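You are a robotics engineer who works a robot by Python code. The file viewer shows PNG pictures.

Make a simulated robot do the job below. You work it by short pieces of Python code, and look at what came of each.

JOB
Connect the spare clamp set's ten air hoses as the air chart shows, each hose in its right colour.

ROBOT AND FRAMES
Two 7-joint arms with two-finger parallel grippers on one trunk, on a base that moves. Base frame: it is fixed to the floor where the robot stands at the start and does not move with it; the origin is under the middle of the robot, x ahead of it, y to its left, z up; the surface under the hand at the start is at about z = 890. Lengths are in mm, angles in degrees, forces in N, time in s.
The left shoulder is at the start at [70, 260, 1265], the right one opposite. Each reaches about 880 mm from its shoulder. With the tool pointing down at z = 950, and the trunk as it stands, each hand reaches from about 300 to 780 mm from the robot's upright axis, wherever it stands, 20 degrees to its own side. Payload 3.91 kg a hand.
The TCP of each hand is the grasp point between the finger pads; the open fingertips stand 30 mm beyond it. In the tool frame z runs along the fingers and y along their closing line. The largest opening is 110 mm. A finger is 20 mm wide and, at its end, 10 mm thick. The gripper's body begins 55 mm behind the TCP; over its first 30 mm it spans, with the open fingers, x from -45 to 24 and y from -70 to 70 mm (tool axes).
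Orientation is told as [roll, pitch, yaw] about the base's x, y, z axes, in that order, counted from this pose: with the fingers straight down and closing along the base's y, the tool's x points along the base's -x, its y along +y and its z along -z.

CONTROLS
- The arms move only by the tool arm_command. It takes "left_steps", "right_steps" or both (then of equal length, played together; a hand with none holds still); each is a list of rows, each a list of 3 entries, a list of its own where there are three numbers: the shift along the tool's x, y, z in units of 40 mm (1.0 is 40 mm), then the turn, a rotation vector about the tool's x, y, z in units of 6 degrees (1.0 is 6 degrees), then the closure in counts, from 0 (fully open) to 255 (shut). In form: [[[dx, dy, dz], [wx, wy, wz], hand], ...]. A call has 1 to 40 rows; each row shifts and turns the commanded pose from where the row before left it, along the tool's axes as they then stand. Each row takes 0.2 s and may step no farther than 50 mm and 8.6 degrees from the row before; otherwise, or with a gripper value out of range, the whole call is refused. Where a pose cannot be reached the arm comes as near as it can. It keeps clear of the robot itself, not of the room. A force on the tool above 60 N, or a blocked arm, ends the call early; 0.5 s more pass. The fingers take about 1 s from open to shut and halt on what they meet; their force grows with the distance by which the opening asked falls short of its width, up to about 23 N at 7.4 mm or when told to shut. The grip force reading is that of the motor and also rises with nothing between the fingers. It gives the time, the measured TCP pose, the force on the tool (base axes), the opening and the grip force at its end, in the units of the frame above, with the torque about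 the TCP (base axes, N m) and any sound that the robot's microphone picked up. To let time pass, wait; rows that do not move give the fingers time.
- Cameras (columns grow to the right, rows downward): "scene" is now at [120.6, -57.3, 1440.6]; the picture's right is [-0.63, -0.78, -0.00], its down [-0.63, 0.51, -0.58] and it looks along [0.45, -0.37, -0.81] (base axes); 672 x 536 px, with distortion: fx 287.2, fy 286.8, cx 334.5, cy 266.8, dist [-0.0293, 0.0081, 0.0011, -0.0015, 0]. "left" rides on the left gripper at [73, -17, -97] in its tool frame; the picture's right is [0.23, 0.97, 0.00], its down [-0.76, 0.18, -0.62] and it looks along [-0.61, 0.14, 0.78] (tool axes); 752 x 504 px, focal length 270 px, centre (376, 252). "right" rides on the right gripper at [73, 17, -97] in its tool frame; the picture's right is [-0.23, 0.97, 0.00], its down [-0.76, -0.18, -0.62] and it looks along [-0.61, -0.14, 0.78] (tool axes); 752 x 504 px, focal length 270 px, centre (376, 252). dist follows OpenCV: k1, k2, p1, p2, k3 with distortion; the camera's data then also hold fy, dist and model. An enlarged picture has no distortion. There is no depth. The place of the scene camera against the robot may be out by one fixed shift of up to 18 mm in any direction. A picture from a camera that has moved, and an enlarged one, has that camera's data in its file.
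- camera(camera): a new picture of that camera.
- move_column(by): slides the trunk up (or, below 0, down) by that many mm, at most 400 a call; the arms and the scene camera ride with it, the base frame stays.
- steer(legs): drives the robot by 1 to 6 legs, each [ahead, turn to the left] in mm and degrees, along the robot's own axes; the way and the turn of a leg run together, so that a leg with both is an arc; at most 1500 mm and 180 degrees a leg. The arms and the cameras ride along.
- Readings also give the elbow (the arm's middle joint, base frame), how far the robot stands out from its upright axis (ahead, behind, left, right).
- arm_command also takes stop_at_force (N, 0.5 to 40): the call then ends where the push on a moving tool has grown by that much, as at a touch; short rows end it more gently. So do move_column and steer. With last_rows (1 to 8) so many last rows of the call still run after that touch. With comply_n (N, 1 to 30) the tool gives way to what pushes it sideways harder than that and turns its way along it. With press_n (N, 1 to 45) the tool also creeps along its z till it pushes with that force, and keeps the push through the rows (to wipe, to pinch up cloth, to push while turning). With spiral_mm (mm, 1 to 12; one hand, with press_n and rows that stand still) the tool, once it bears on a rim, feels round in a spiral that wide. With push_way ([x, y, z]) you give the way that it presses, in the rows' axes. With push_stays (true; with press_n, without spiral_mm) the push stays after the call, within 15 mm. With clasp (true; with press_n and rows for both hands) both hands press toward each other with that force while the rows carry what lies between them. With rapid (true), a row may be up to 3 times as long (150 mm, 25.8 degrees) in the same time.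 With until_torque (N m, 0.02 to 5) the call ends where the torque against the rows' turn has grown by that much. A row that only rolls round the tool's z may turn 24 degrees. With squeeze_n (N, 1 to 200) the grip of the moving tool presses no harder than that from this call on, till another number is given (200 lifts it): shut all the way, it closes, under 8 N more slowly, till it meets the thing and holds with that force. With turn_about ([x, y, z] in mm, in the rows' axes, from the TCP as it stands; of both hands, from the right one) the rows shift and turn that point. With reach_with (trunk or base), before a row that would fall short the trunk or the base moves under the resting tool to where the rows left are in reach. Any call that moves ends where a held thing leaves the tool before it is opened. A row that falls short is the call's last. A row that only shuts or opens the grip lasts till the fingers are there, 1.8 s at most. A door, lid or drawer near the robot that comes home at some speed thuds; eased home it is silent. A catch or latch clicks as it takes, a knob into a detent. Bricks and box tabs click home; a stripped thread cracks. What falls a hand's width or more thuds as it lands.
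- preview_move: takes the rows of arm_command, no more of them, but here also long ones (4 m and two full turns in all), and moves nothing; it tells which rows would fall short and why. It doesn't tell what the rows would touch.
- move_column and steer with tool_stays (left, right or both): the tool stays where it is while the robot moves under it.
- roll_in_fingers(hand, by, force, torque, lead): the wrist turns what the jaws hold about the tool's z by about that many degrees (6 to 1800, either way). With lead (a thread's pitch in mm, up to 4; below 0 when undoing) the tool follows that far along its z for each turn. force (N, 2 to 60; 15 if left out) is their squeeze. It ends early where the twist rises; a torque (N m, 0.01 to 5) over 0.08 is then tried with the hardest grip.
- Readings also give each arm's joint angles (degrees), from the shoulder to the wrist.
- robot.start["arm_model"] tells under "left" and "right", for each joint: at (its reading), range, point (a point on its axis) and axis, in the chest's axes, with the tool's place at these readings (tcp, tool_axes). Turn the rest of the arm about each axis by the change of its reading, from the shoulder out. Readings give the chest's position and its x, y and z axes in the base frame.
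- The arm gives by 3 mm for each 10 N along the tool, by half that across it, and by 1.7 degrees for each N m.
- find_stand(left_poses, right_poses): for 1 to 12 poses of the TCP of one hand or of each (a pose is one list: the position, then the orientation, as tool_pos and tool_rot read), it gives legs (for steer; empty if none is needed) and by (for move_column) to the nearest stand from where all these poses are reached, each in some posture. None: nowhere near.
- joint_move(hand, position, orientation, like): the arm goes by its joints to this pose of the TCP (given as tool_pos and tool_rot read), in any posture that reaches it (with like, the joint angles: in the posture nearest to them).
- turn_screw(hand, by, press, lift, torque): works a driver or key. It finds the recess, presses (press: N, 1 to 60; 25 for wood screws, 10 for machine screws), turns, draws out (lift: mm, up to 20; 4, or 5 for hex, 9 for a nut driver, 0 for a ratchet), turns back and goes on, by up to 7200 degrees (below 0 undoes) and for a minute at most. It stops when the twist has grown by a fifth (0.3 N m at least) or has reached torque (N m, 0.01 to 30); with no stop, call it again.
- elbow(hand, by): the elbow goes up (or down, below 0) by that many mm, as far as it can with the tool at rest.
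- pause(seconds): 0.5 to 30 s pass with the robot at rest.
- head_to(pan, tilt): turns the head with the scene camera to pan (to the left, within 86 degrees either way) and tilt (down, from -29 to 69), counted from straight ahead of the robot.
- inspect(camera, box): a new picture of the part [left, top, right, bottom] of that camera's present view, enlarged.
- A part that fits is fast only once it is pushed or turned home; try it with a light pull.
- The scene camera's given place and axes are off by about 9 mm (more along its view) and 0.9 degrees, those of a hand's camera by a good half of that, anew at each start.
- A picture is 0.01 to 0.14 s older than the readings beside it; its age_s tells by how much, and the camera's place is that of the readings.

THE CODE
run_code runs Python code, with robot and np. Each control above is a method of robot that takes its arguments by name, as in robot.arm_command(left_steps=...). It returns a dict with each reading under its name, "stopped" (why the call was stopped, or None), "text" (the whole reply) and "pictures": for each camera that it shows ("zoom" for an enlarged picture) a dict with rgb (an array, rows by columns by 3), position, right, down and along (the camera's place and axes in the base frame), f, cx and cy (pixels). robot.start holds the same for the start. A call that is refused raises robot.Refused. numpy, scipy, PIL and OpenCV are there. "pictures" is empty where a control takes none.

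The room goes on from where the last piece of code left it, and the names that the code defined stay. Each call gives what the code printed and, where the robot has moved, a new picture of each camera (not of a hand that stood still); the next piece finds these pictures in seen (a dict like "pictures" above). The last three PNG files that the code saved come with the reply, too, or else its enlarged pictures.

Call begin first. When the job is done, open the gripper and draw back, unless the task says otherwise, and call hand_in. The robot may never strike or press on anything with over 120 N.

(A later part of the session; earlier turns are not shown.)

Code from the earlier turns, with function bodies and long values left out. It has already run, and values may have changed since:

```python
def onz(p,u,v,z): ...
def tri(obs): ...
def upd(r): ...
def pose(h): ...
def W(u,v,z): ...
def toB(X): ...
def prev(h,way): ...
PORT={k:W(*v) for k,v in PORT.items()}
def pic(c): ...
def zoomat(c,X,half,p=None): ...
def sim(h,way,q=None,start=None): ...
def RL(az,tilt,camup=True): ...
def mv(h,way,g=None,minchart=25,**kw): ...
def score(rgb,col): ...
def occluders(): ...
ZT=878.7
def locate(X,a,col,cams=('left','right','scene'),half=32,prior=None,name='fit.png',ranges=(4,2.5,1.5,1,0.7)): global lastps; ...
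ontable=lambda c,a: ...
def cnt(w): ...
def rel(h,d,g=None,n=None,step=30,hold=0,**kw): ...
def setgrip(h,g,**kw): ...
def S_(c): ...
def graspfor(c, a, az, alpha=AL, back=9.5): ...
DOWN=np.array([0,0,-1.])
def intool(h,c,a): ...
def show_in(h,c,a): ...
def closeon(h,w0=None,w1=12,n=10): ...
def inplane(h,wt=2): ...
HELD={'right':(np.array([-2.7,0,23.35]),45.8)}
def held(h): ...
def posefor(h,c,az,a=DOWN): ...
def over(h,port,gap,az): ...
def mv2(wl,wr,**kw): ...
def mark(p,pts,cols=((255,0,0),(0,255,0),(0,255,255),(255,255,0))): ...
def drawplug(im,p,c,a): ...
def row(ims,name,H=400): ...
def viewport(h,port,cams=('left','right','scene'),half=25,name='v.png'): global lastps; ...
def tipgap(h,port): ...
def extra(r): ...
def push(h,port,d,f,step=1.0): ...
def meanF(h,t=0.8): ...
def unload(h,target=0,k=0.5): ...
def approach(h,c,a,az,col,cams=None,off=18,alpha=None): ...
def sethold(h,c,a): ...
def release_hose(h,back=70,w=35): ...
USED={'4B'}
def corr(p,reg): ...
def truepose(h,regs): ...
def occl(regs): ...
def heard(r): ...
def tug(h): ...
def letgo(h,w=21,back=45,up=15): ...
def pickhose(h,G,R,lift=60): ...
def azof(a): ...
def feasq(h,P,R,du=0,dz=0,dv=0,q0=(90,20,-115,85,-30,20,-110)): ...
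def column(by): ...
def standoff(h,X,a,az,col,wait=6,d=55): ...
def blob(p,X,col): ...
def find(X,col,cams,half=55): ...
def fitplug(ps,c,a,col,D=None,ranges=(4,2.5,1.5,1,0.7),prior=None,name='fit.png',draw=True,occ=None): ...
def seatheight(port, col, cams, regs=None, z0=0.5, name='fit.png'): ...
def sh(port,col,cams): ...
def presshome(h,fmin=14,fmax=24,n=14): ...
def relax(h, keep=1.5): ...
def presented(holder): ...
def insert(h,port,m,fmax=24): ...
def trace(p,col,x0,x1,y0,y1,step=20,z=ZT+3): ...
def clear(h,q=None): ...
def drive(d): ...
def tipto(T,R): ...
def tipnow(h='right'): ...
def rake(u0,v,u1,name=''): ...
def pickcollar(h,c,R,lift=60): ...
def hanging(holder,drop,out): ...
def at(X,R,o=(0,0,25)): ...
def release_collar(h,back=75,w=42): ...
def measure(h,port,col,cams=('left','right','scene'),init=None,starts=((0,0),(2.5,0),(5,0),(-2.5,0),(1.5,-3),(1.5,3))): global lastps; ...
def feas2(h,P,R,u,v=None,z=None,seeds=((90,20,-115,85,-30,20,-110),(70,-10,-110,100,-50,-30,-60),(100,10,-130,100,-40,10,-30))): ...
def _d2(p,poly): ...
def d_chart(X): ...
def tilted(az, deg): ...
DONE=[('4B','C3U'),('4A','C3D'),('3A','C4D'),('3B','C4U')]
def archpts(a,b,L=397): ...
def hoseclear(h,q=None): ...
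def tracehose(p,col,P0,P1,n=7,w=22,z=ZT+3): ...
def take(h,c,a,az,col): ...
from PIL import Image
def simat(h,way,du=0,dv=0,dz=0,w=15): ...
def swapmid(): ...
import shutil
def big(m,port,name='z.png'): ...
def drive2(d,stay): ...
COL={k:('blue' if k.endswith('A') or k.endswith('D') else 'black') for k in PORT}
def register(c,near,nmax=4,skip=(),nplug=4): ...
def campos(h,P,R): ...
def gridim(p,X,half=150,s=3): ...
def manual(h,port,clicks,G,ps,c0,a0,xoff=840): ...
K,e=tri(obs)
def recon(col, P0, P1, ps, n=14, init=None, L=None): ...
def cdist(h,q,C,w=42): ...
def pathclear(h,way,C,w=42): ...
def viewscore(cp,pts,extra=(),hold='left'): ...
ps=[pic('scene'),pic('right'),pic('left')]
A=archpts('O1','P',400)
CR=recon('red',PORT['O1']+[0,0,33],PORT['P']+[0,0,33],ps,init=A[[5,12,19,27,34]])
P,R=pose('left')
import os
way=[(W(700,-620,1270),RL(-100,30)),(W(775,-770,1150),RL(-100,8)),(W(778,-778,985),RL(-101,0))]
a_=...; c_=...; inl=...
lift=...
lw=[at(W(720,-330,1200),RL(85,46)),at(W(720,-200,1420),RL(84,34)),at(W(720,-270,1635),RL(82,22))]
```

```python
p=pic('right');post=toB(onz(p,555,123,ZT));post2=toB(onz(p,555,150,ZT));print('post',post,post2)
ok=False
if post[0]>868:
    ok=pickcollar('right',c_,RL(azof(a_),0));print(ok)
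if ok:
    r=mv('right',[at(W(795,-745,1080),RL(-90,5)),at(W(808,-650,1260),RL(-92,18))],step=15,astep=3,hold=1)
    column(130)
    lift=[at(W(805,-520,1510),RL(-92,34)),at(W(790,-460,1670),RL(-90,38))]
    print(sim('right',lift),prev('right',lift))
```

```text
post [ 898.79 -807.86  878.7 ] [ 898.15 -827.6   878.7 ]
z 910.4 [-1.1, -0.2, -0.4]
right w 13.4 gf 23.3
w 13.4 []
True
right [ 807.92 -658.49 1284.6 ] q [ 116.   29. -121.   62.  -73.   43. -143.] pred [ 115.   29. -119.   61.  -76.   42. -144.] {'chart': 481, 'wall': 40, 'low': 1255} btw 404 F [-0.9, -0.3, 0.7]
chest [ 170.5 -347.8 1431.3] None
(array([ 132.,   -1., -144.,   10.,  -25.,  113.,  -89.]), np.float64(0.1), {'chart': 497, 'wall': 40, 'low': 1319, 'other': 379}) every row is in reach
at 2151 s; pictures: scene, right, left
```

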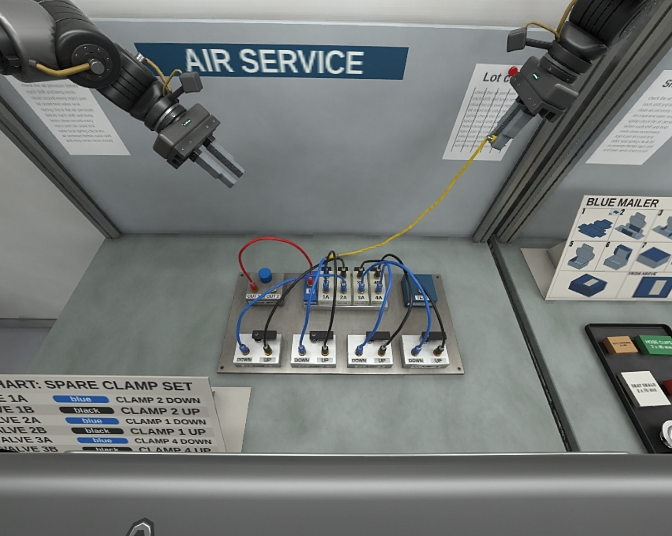

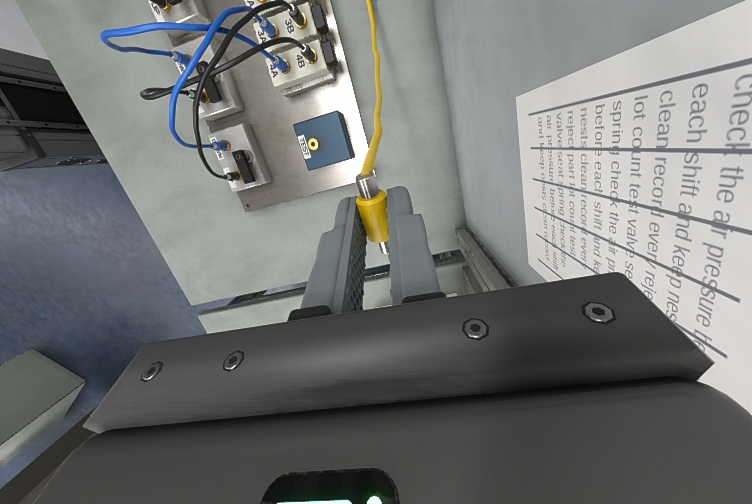

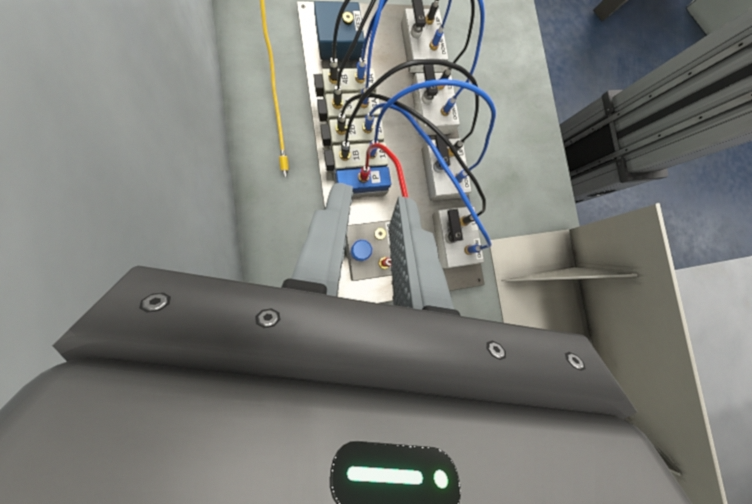

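```python
lift=[at(W(808,-570,1420),RL(-92,28)),at(W(800,-500,1530),RL(-92,36)),at(W(780,-470,1620),RL(-90,40)),at(W(725,-450,1665),RL(-90,42))]
r=mv('right',lift,step=10,astep=3,hold=2)
r=mv('left',[(W(730,-210,1240),RL(86,52))],g=cnt(42),hold=1)
upd(robot.pause(seconds=30));upd(robot.pause(seconds=20))
X=find(W(725,-320,1200),'yellow',('left','scene'),half=55)+[0,0,4]
```

```text
right [ 723.45 -467.64 1681.8 ] q [ 146.   11. -126.   47.  -64.   89. -116.] pred [ 145.    6. -134.   40.  -70.   97. -127.] {'chart': 497, 'wall': 126, 'low': 1373} btw 393 F [0.3, -0.2, -0.4]
left [ 730.62 -211.25 1241.  ] q [  97.   42. -107.   95.  -31.   34. -114.] pred [  97.   42. -106.   95.  -32.   34. -115.] {'chart': 229, 'wall': 112, 'low': 1217} btw 372 F [-0.4, -0.1, -0.3]
blob not found 0
at 2213 s; pictures: scene, right, left, 3148_zoom.png, 3150_zoom.png
```

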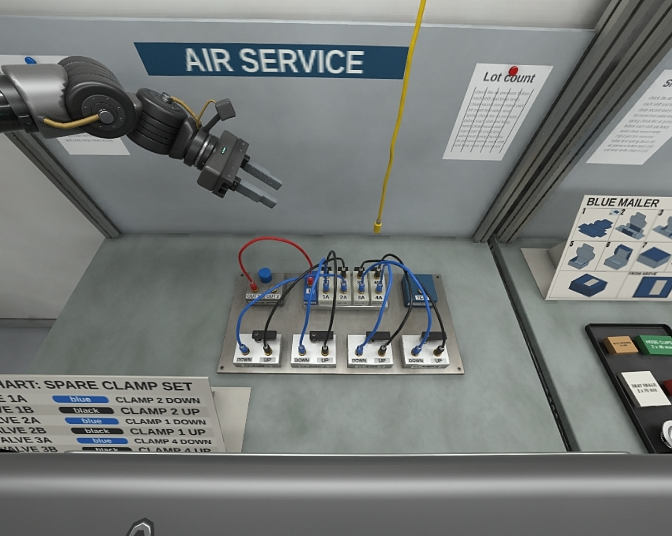

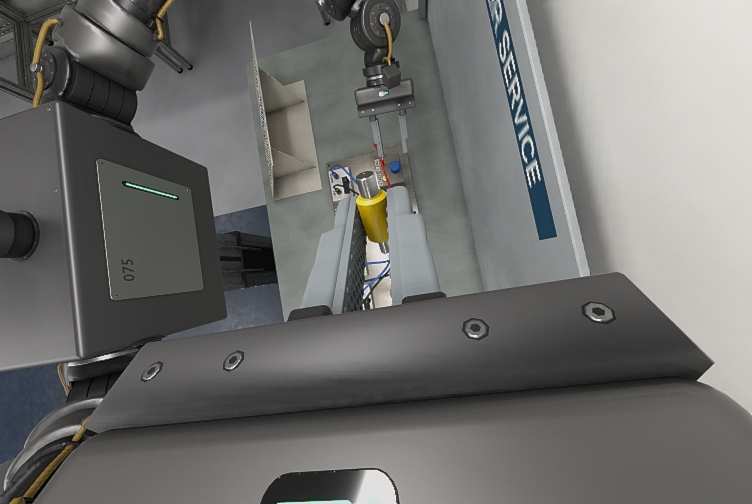

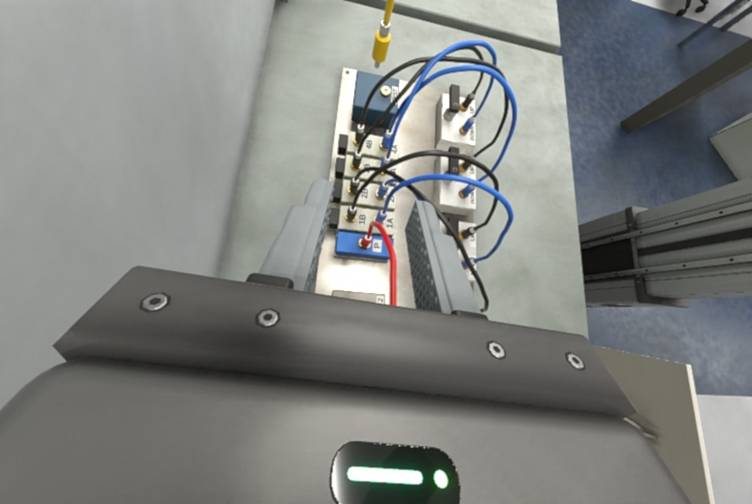

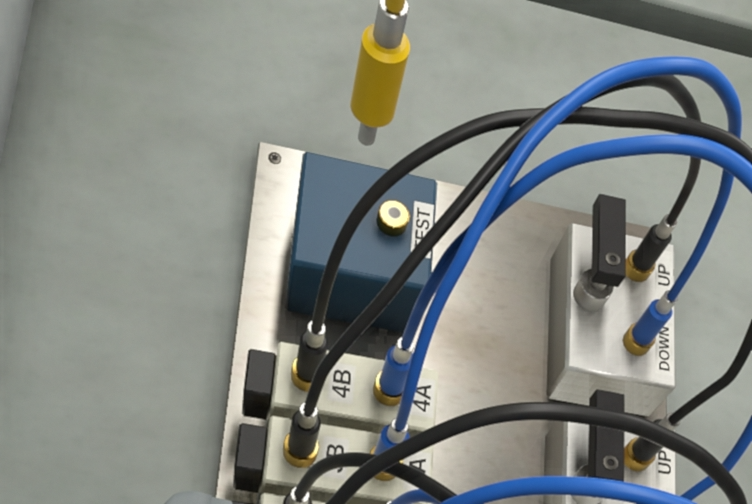

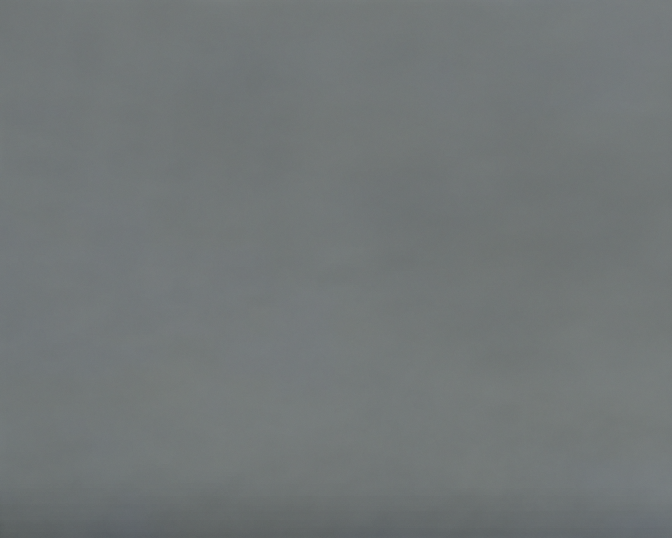

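```python
P,R=pose('right');Xh=P+R@[15,0,25]
z1=zoomat('right',Xh,45)
r=upd(robot.head_to(pan=-10,tilt=-12))
p=pic('scene');z2=zoomat('scene',Xh-[0,0,25],70,p)
row([z1['rgb'],z2['rgb'],p['rgb']],'z.png',520)
r=upd(robot.head_to(pan=0,tilt=55))
X=tri([(seen['left'] if False else pic('left'),381,46),(pic('scene'),377,227)]);print(toB(X[0]),X[1])
```

```text
[ 721.2  -437.13 1142.17] [0.027402376265185133, 0.027402376265028332]
at 2217 s; pictures: scene
```

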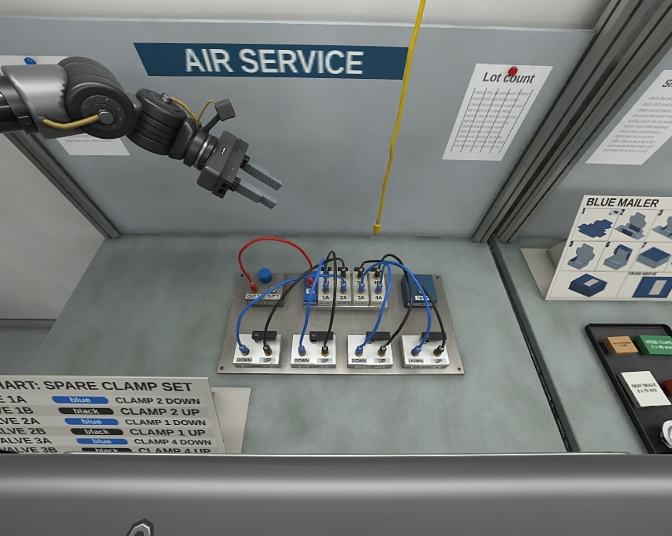

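View z.png

```text
The path z.png is not an absolute path, it should start with `/`. Maybe you meant /z.png?
```

```python
row([z1['rgb'],z2['rgb'],p['rgb']],'joint.png',520);print(os.getcwd())
```

```text
/workdir/runs/start0
at 2217 s; pictures: none, as the robot has not moved
```

View /workdir/runs/start0/joint.png

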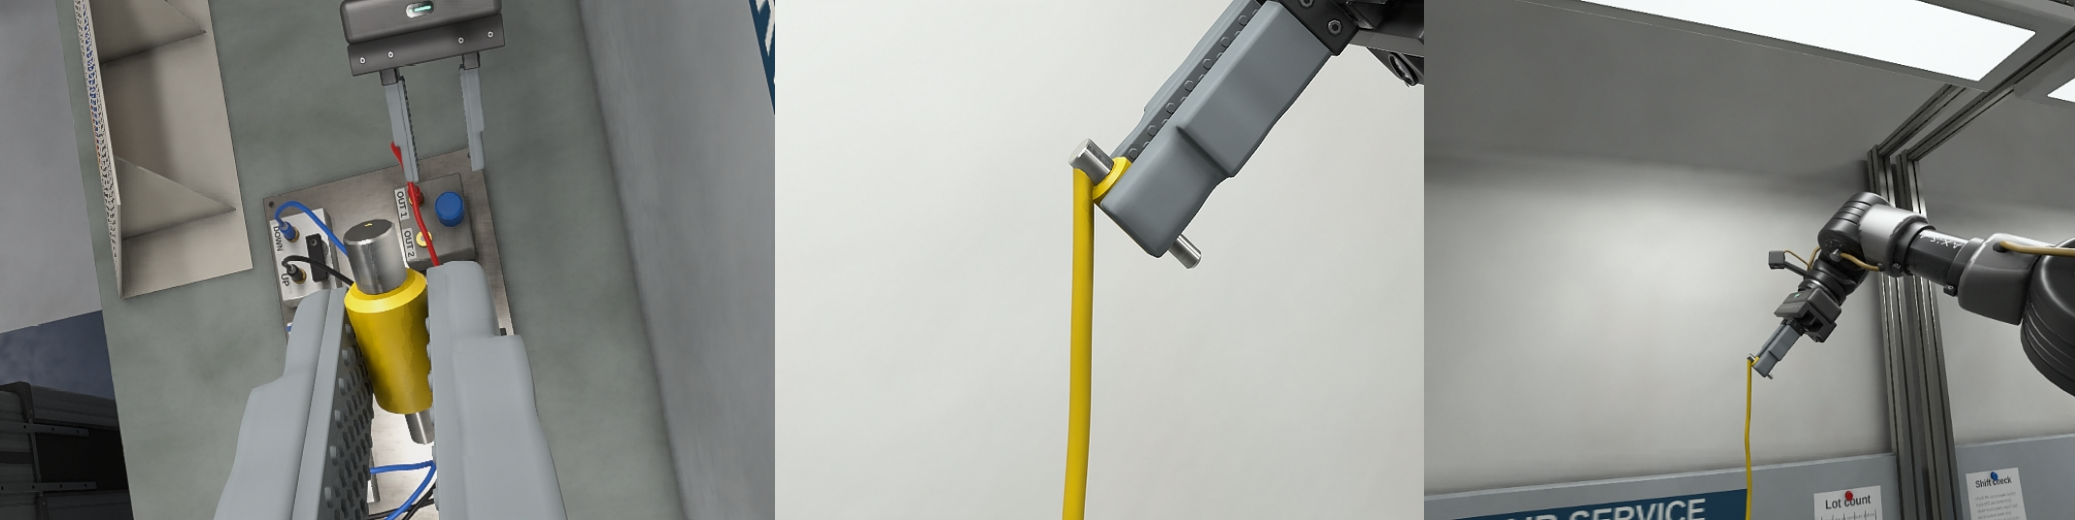

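```python
X=X[0]+[0,0,2]
for az in(70,80,90):
    P,R=graspfor(X,DOWN,az);q,e,mn=sim('left',[(P,R)]);print(az,q,e,mn,hoseclear('left',q))
c_,a_=standoff('left',X,DOWN,76,'yellow',wait=8);print(hoseclear('left'))
```

```text
70 [  91.    7. -111.   72.  -31.   36. -119.] 0.0 {'chart': 212, 'wall': 95, 'low': 1138, 'other': 310} {'4B': 45, '4A': 52, '3A': 56, '3B': 66, '2A': 110, '2B': 91, '1A': 73, '1B': 64, 'O1': 87}
80 [  90.   11. -108.   80.  -30.   24. -110.] 0.0 {'chart': 208, 'wall': 110, 'low': 1138, 'other': 319} {'4B': 45, '4A': 52, '3A': 56, '3B': 66, '2A': 106, '2B': 90, '1A': 67, '1B': 60, 'O1': 91}
90 [  89.   14. -106.   87.  -29.   11. -102.] 0.0 {'chart': 204, 'wall': 114, 'low': 1138, 'other': 324} {'4B': 47, '4A': 57, '3A': 61, '3B': 67, '2A': 104, '2B': 89, '1A': 64, '1B': 58, 'O1': 94}
left [ 737.27 -368.94 1171.8 ] q [  92.   16. -109.   79.  -32.   32. -117.] pred [  92.   16. -110.   79.  -31.   32. -116.] {'chart': 214, 'wall': 90, 'low': 1148} btw 336 F [-0.1, -0.4, -0.7]
[ 722.14 -437.75 1140.96] [-0.01  0.   -1.  ] [(56, 87), (81, 86)]
{'4B': 95, '4A': 95, '3A': 95, '3B': 105, '2A': 107, '2B': 86, '1A': 85, '1B': 68, 'O1': 61}
at 2227 s; pictures: scene, left, fit.png
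```

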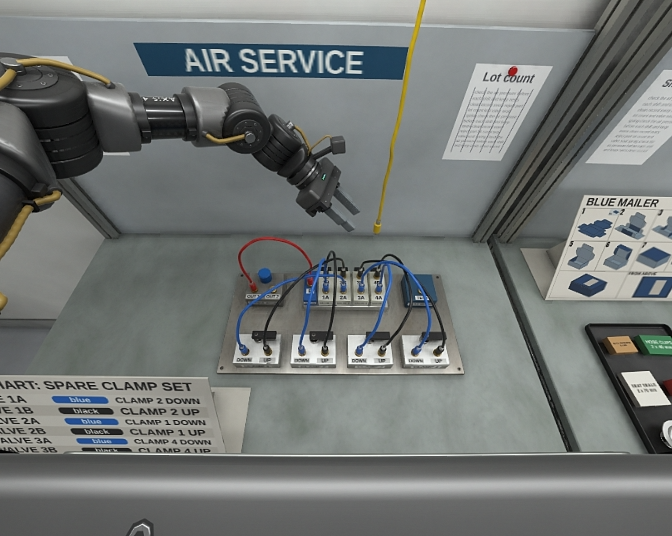

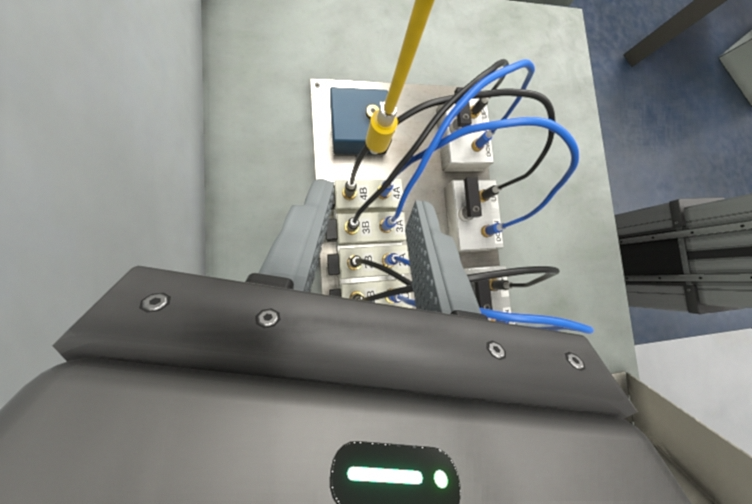

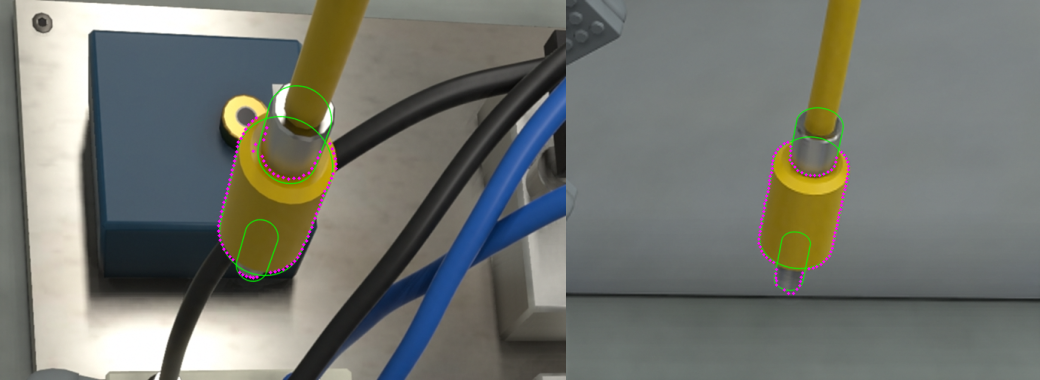

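```python
ok=take('left',c_+[0,0,1],a_,76,'yellow');print(ok,HELD['left'])
for tgt,ln in[((720,-300,1680),25),((720,-300,1700),35),((720,-330,1700),46),((690,-300,1720),40)]:
    lw=[at(W(720,-330,1250),RL(80,46)),at(W(720,-200,1450),RL(84,40)),at(W(*tgt),RL(86,ln))]
    print(tgt,ln,sim('left',lw),prev('left',lw)[:60])
```

```text
[ 720.86 -437.47 1142.59] [ 0.01  0.03 -1.  ] [(78, 97), (44, 51)]
in tool [-2.8   0.29 22.93] alpha 47.7 side -1.3
held (array([-2.8 ,  0.  , 22.93]), 47.71415380665993)
left w 13.9 gf 23.3
True (array([-2.8 ,  0.  , 22.93]), 47.71415380665993)
(720, -300, 1680) 25 (array([ 146.,   -6., -147.,   31.,  -31.,  108.,  -93.]), np.float64(0.2), {'chart': 216, 'wall': 104, 'low': 1162, 'other': 114}) every row is in reach
(720, -300, 1700) 35 (array([ 144.,   -4., -142.,   27.,  -40.,  109., -100.]), np.float64(0.1), {'chart': 216, 'wall': 104, 'low': 1162, 'other': 138}) every row is in reach
(720, -330, 1700) 46 (array([ 143.,    3., -122.,   36.,  -49.,   93., -100.]), np.float64(0.1), {'chart': 216, 'wall': 104, 'low': 1162, 'other': 109}) every row is in reach
(690, -300, 1720) 40 (array([ 149.,    2., -132.,   37.,  -48.,  102., -102.]), np.float64(0.1), {'chart': 216, 'wall': 104, 'low': 1162, 'other': 144}) every row is in reach
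at 2233 s; pictures: scene, left, fit.png
```

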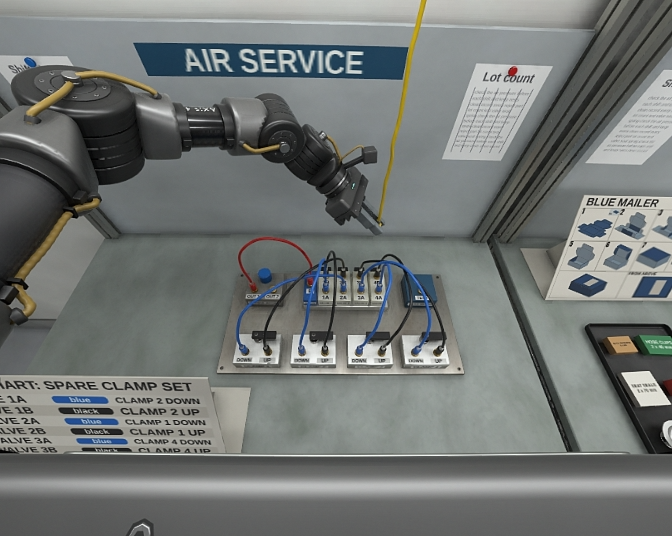

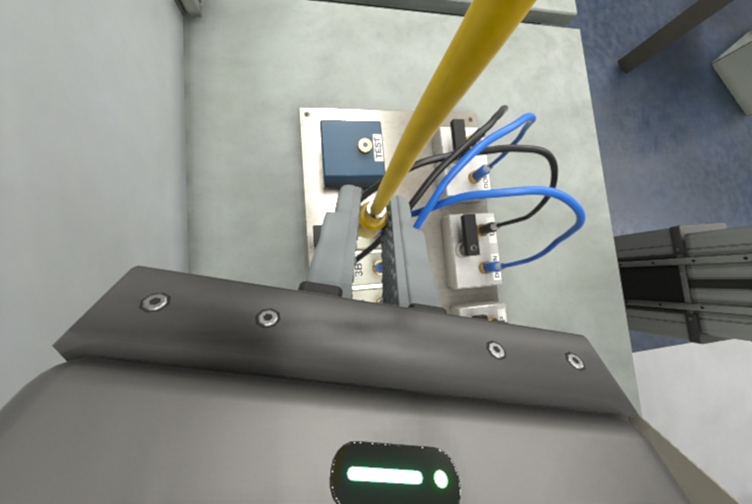

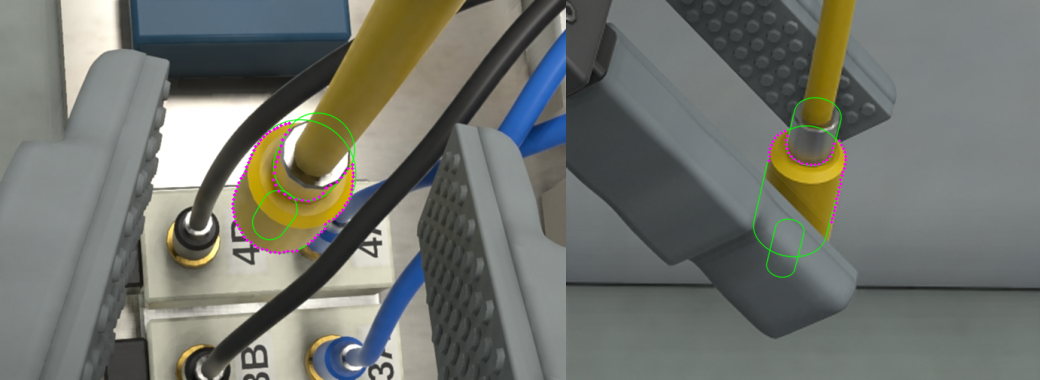

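```python
wl=[at(W(728,-390,1220),RL(78,45)),at(W(730,-300,1330),RL(82,38)),at(W(725,-230,1430),RL(85,28))]
wr=[at(W(725,-500,1640),RL(-90,44)),at(W(725,-560,1540),RL(-90,48)),at(W(725,-580,1430),RL(-90,52))]
r=mv2(wl,wr,step=12,astep=3,hold=3)
upd(robot.head_to(pan=0,tilt=25));Image.fromarray(pic('scene')['rgb']).resize((1344,1072),Image.LANCZOS).save('view.png')
```

```text
left [ 726.49 -218.01 1451.9 ] q [ 130.   26. -112.   85.  -58.   51. -110.] {'chart': 269, 'wall': 116, 'low': 1372} F [0.0, 0.1, 0.1] w 13.9
right [ 725.44 -600.21 1447.2 ] q [ 117.   51.  -97.   88.  -58.   53. -117.] {'chart': 497, 'wall': 124, 'low': 1372} F [0.1, -0.7, -0.9] w 13.4
btw 333
at 2241 s; pictures: scene, right, left, view.png
```

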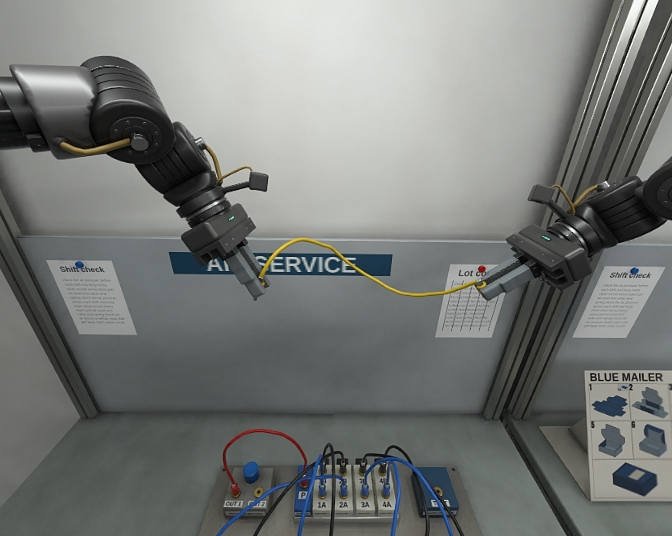

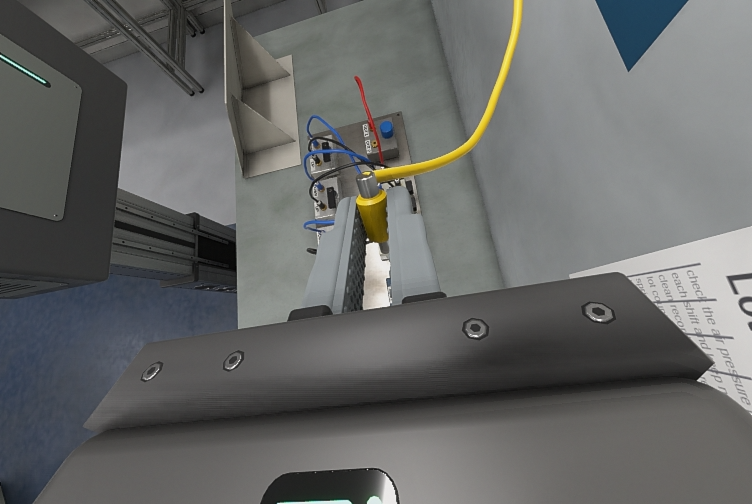

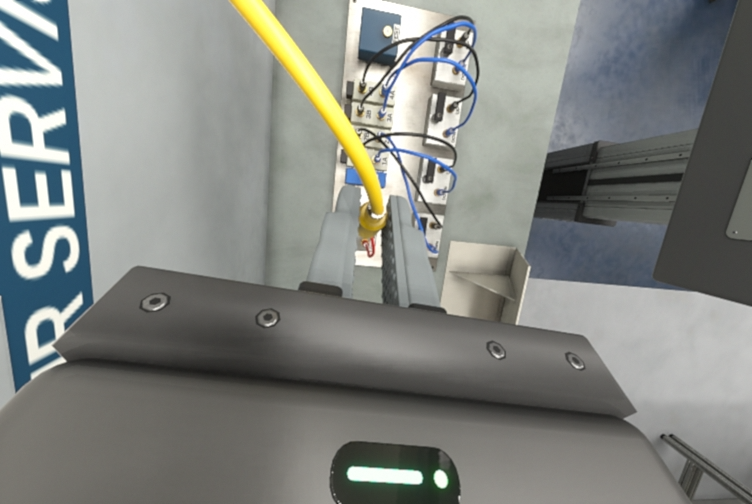

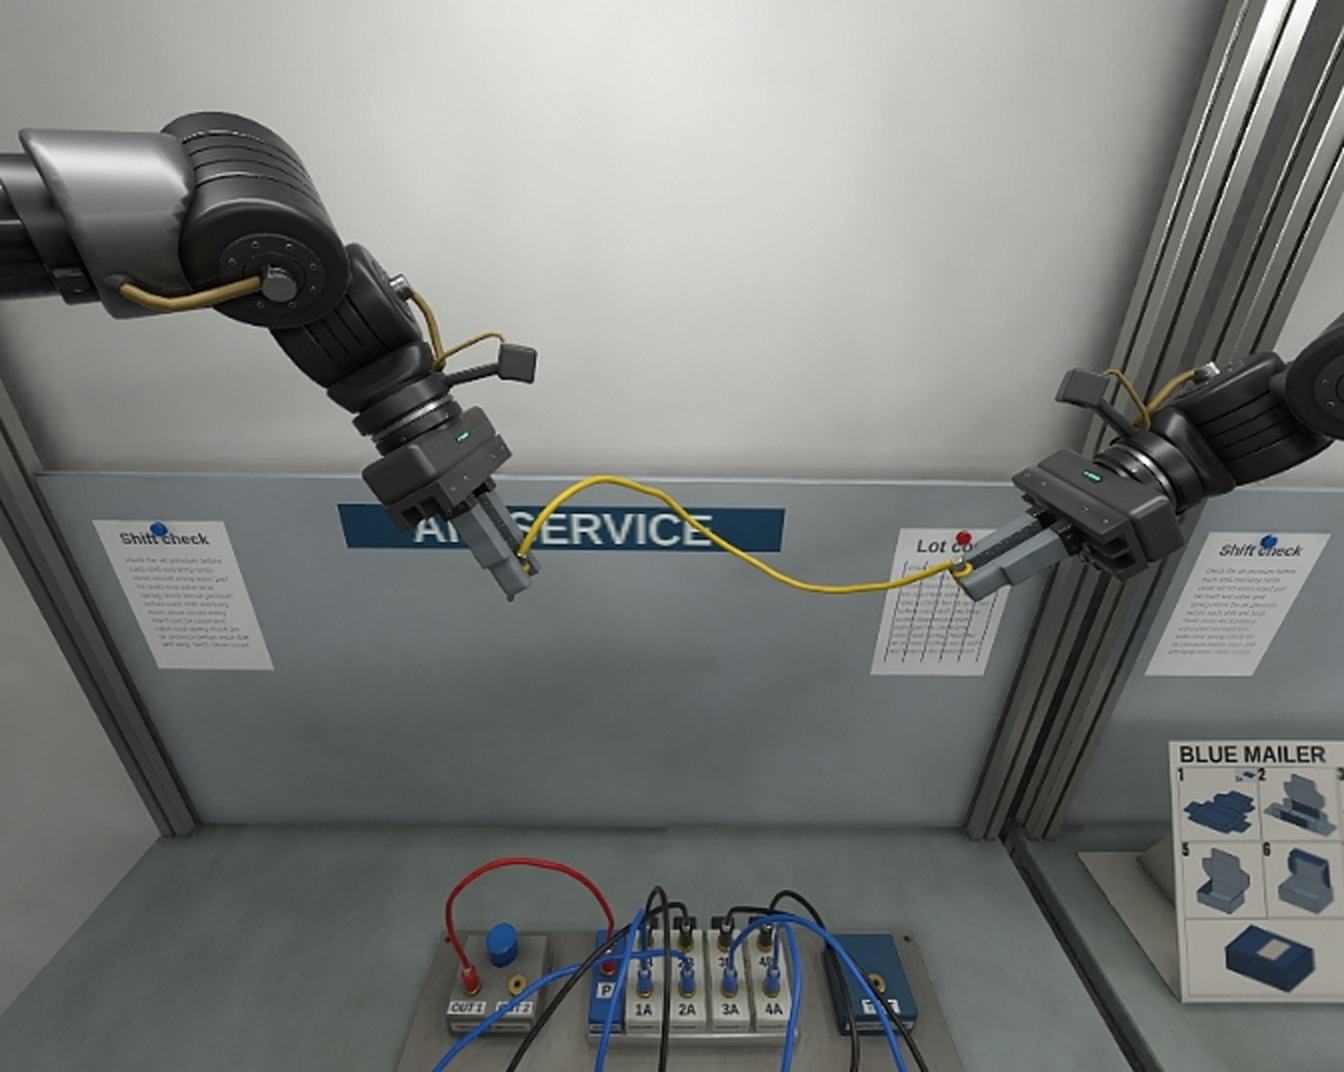

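```python
wl=[at(W(720,-235,1540),RL(86,25)),at(W(715,-255,1660),RL(86,23))]
wr=[at(W(715,-490,1320),RL(-92,70)),at(W(708,-390,1225),RL(-94,88))]
q,e,mn=sim('right',wr);print(q,e,mn,hoseclear('right',q))
r=mv2(wl,wr,step=10,astep=3,hold=3)
Image.fromarray(pic('scene')['rgb']).resize((1344,1072),Image.LANCZOS).save('view.png')
```

```text
[  64.   43.  -85.   99.   -5.   29. -115.] 0.0 {'chart': 345, 'wall': 126, 'low': 1180, 'other': 245} {'4B': 62, '4A': 62, '3A': 65, '3B': 89, '2A': 166, '2B': 149, '1A': 133, '1B': 122, 'O1': 163}
left [ 714.09 -244.23 1681.9 ] q [ 151.    1. -147.   47.  -28.  100.  -93.] {'chart': 270, 'wall': 130, 'low': 1373} F [0.1, 0.1, 0.4] w 13.9
right [ 705.17 -413.16 1224.5 ] q [  63.   43.  -84.  100.   -6.   29. -116.] {'chart': 343, 'wall': 148, 'low': 1180} F [-0.7, -0.4, 0.2] w 13.4
btw 404
at 2248 s; pictures: scene, right, left, view.png
```

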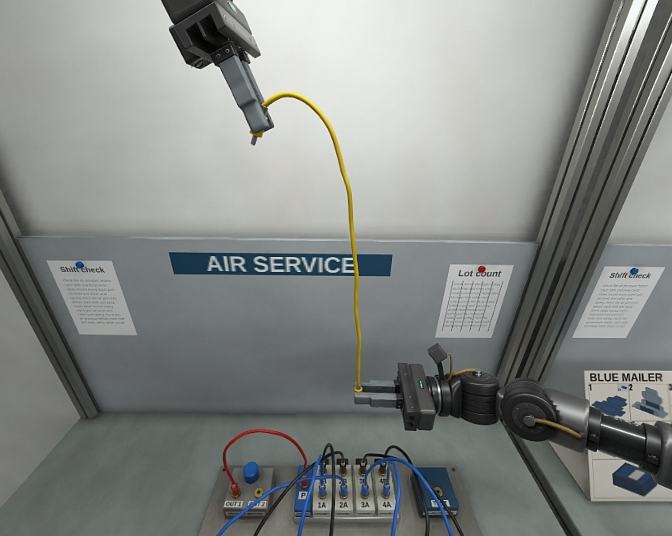

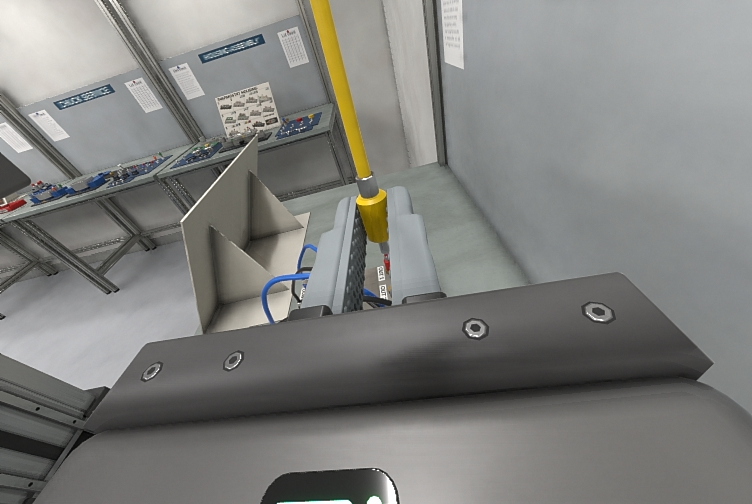

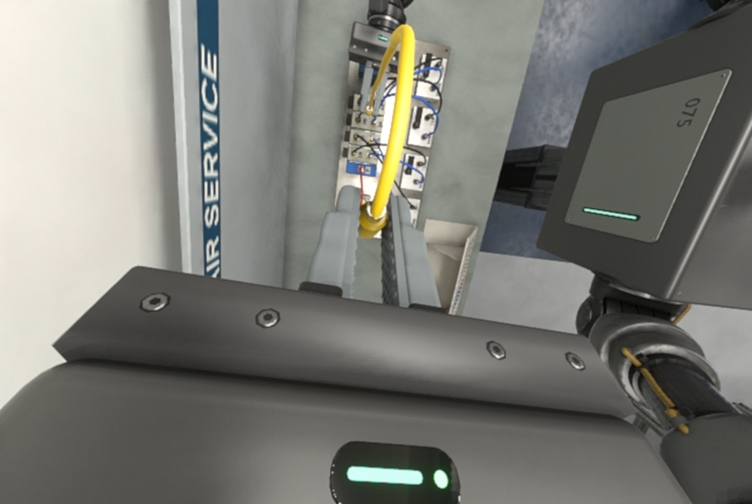

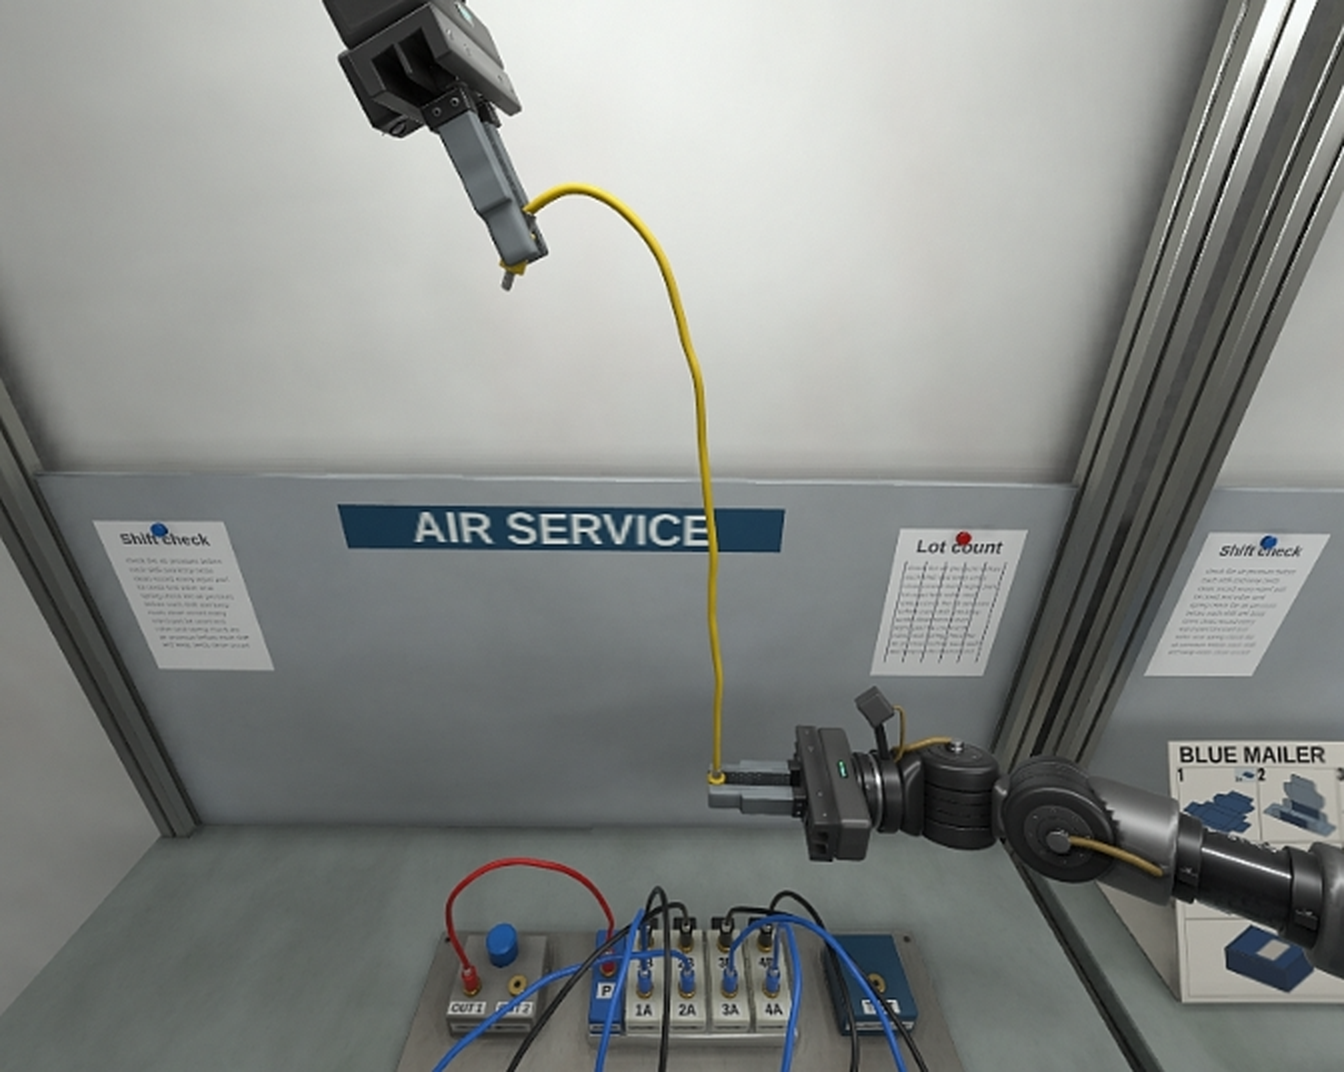

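```python
r=release_collar('right');upd(robot.head_to(pan=0,tilt=55))
r=mv('right',[(W(700,-480,1250),RL(-96,52))],g=cnt(42),hold=1)
upd(robot.pause(seconds=30))
X=find(W(708,-365,1200),'yellow',('right','scene'),half=50)+[0,0,3]
```

```text
right [ 700.32 -480.44 1250.  ] q [  88.   48.  -89.  109.  -40.   17. -106.] pred [  89.   48.  -91.  108.  -39.   17. -106.] {'chart': 382, 'wall': 154, 'low': 1228} btw 352 F [-0.3, 0.0, -0.3]
blob [ 703.44 -361.4  1213.52] [1.2 1.2]
at 2288 s; pictures: scene, right, 3198_zoom.png, 3200_zoom.png
```

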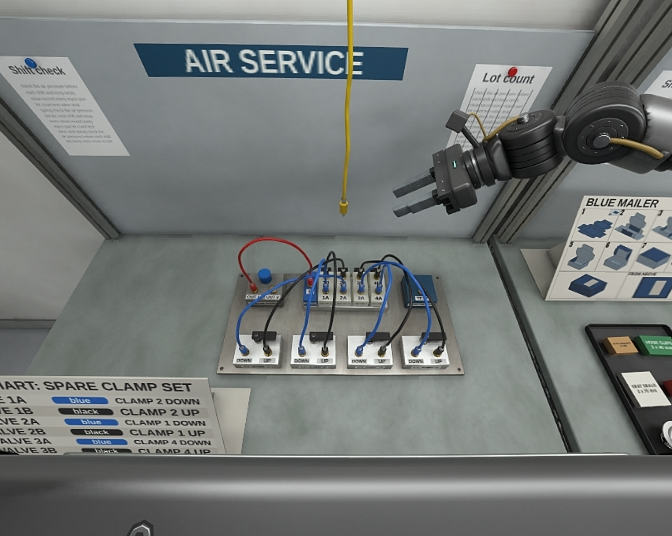

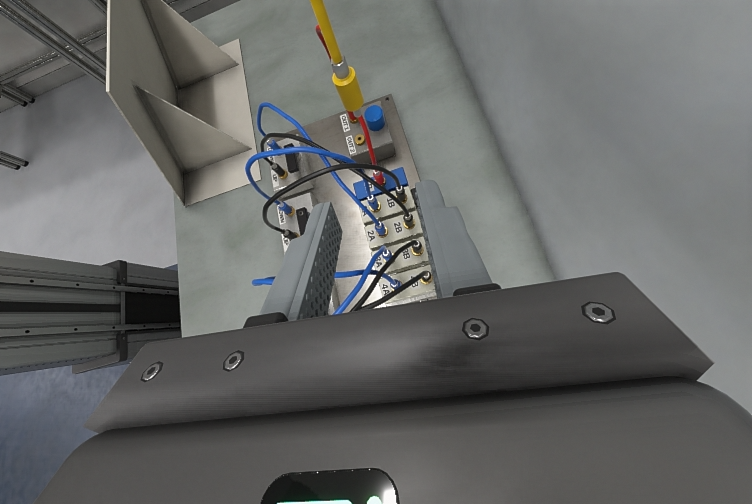

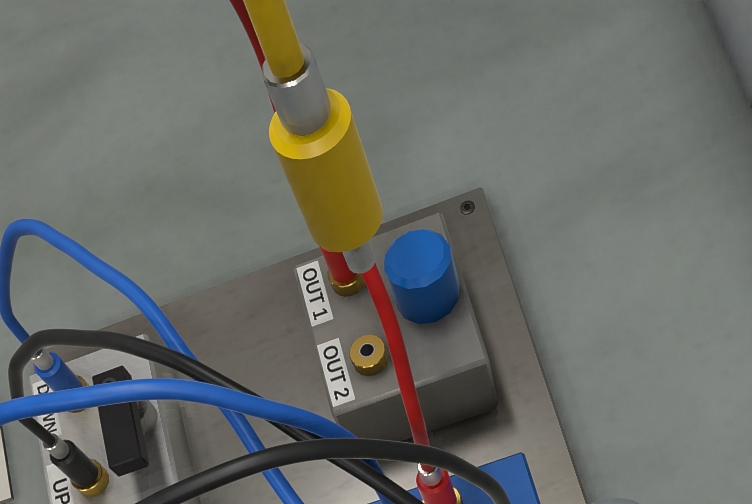

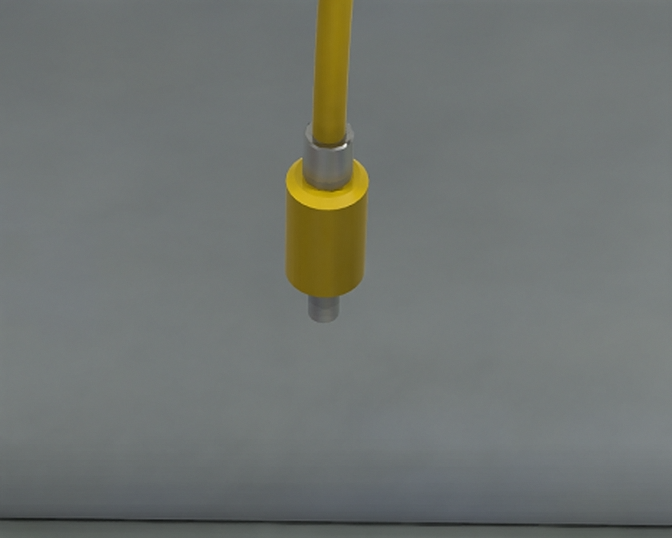

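```python
c_,a_=standoff('right',X,DOWN,-96,'yellow',wait=20)
cs=[c_]
for i in range(2):
    upd(robot.pause(seconds=0.7));c_,a_,inl=locate(c_,a_,'yellow',cams=('right','scene'),half=30,ranges=(5,2.5,1.5,1,0.7));print(toB(c_),toB(a_),inl);cs.append(c_)
if np.ptp(cs,axis=0).max()<2.5:
    ok=take('right',np.mean(cs,0),a_,-96,'yellow');print(ok,HELD['right'])
```

```text
right [ 696.24 -430.71 1245.8 ] q [  91.   39.  -91.  108.  -44.   11. -100.] pred [  90.   39.  -90.  109.  -45.   11. -100.] {'chart': 343, 'wall': 156, 'low': 1219} btw 314 F [0.8, -0.4, 0.0]
[ 704.68 -362.06 1216.06] [ 0.   -0.02 -1.  ] [(40, 86), (85, 85)]
[ 704.67 -362.06 1216.07] [ 0.   -0.02 -1.  ] [(41, 86), (85, 85)]
[ 704.67 -362.06 1216.08] [ 0.   -0.02 -1.  ] [(42, 86), (85, 85)]
[ 704.44 -361.9  1216.7 ] [ 0.03  0.   -1.  ] [(52, 96), (51, 52)]
in tool [-0.84  1.   22.37] alpha 44.6 side 1.6
held (array([-0.84,  0.  , 22.37]), 44.60071418985631)
right w 13.5 gf 22.9
True (array([-0.84,  0.  , 22.37]), 44.60071418985631)
at 2317 s; pictures: scene, right, fit.png
```

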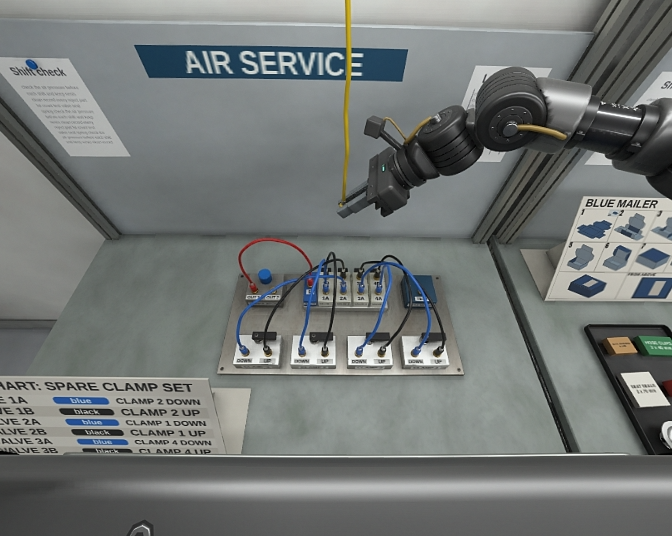

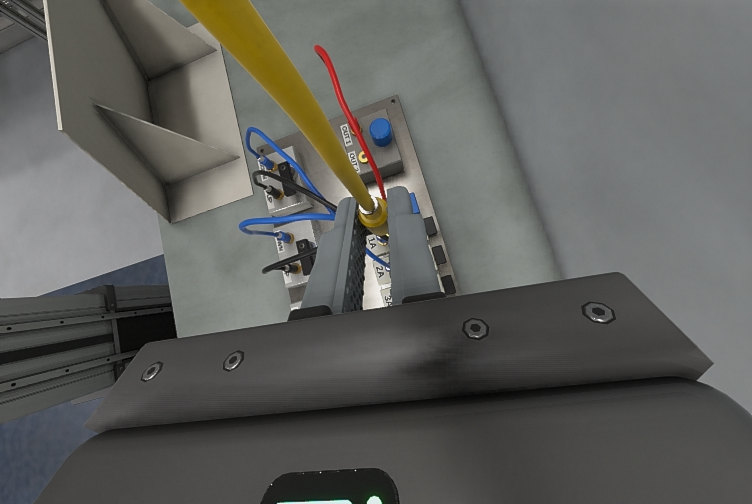

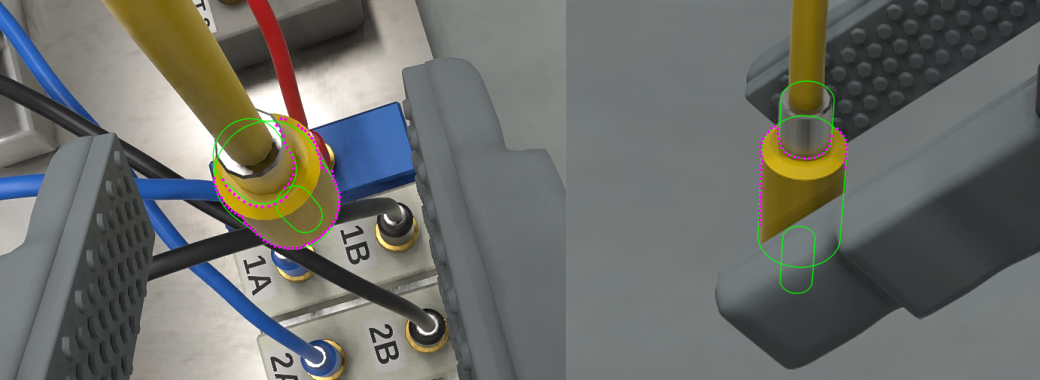

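```python
ps=[pic('scene'),pic('right')]
CR=recon('red',PORT['O1']+[0,0,33],PORT['P']+[0,0,33],ps,init=A[[5,12,19,27,34]]);print(np.round([toB(x) for x in CR[::6]]))
def knobclear(P,R,w):
    pts=np.array([P+R@[x,s*y,z] for s in(-1,1) for z in np.arange(-55,30.1,2) for x in((-10,0,10) if z>3 else(-11,0,11)) for y in np.linspace(w/2,w/2+(10 if z>3 else 15),4)])
    dr=np.linalg.norm((pts-K)[:,:2],axis=1)-16.5;dz=pts[:,2]-K[2]
    return round(float(np.where((dr>0)&(dz>0),np.hypot(dr,dz),np.maximum(dr,dz)).min()),1)
for az in(25,33,42,55):print(az,[knobclear(*over('left','O2',0,az),w) for w in(14,21)])
wl=[posefor('left',W(720,-180,1480),78,tilted(-100,12)),posefor('left',W(722,-170,1300),58),posefor('left',W(724,-185,1160),45),posefor('left',W(716,-190,1060),40),posefor('left',W(695,-190,1015),35),over('left','O2',10,33),over('left','O2',0,33)]
for o in pathclear('left',wl,A,14):print(o)
print(prev('left',wl))
```

```text
length 391.0
[[ 683. -137.  974.]
 [ 680. -135. 1018.]
 [ 682. -138. 1069.]
 [ 686. -153. 1112.]
 [ 691. -184. 1133.]
 [ 694. -217. 1133.]
 [ 696. -239. 1121.]
 [ 699. -251. 1111.]
 [ 702. -261. 1099.]
 [ 702. -272. 1058.]]
25 [12.8, 13.0]
33 [13.6, 14.4]
42 [12.8, 13.0]
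55 [11.5, 11.5]
{'hose': 324, 'wall': 110, 'other': 212, 'err': np.float64(0.0), 'q': [142.0, 27.0, -136.0, 83.0, -28.0, 71.0, -104.0]}
{'hose': 150, 'wall': 70, 'other': 184, 'err': np.float64(0.0), 'q': [119.0, 28.0, -141.0, 80.0, -14.0, 73.0, -125.0]}
{'hose': 25, 'wall': 40, 'other': 155, 'err': np.float64(0.0), 'q': [104.0, 18.0, -147.0, 67.0, -9.0, 75.0, -140.0]}
{'hose': 11, 'wall': 39, 'other': 156, 'err': np.float64(0.0), 'q': [91.0, 12.0, -147.0, 55.0, -17.0, 76.0, -154.0]}
{'hose': 19, 'wall': 42, 'other': 155, 'err': np.float64(0.0), 'q': [85.0, 9.0, -147.0, 50.0, -27.0, 76.0, -167.0]}
{'hose': 9, 'wall': 54, 'other': 161, 'err': np.float64(1.6), 'q': [80.0, 7.0, -147.0, 46.0, -29.0, 75.0, -172.0]}
{'hose': 9, 'wall': 65, 'other': 176, 'err': np.float64(2.3), 'q': [79.0, 7.0, -147.0, 45.0, -28.0, 75.0, -172.0]}
left hand would fall short: row 6, 7 (row 6: joint 3, 7 at its end (1 is at the shoulder); short by 11.0 mm and 1.0 degrees; another posture of the arm reaches the last pose; with reach_with the robot looks for a place from which the rows are in reach)
at 2317 s; pictures: scene
```

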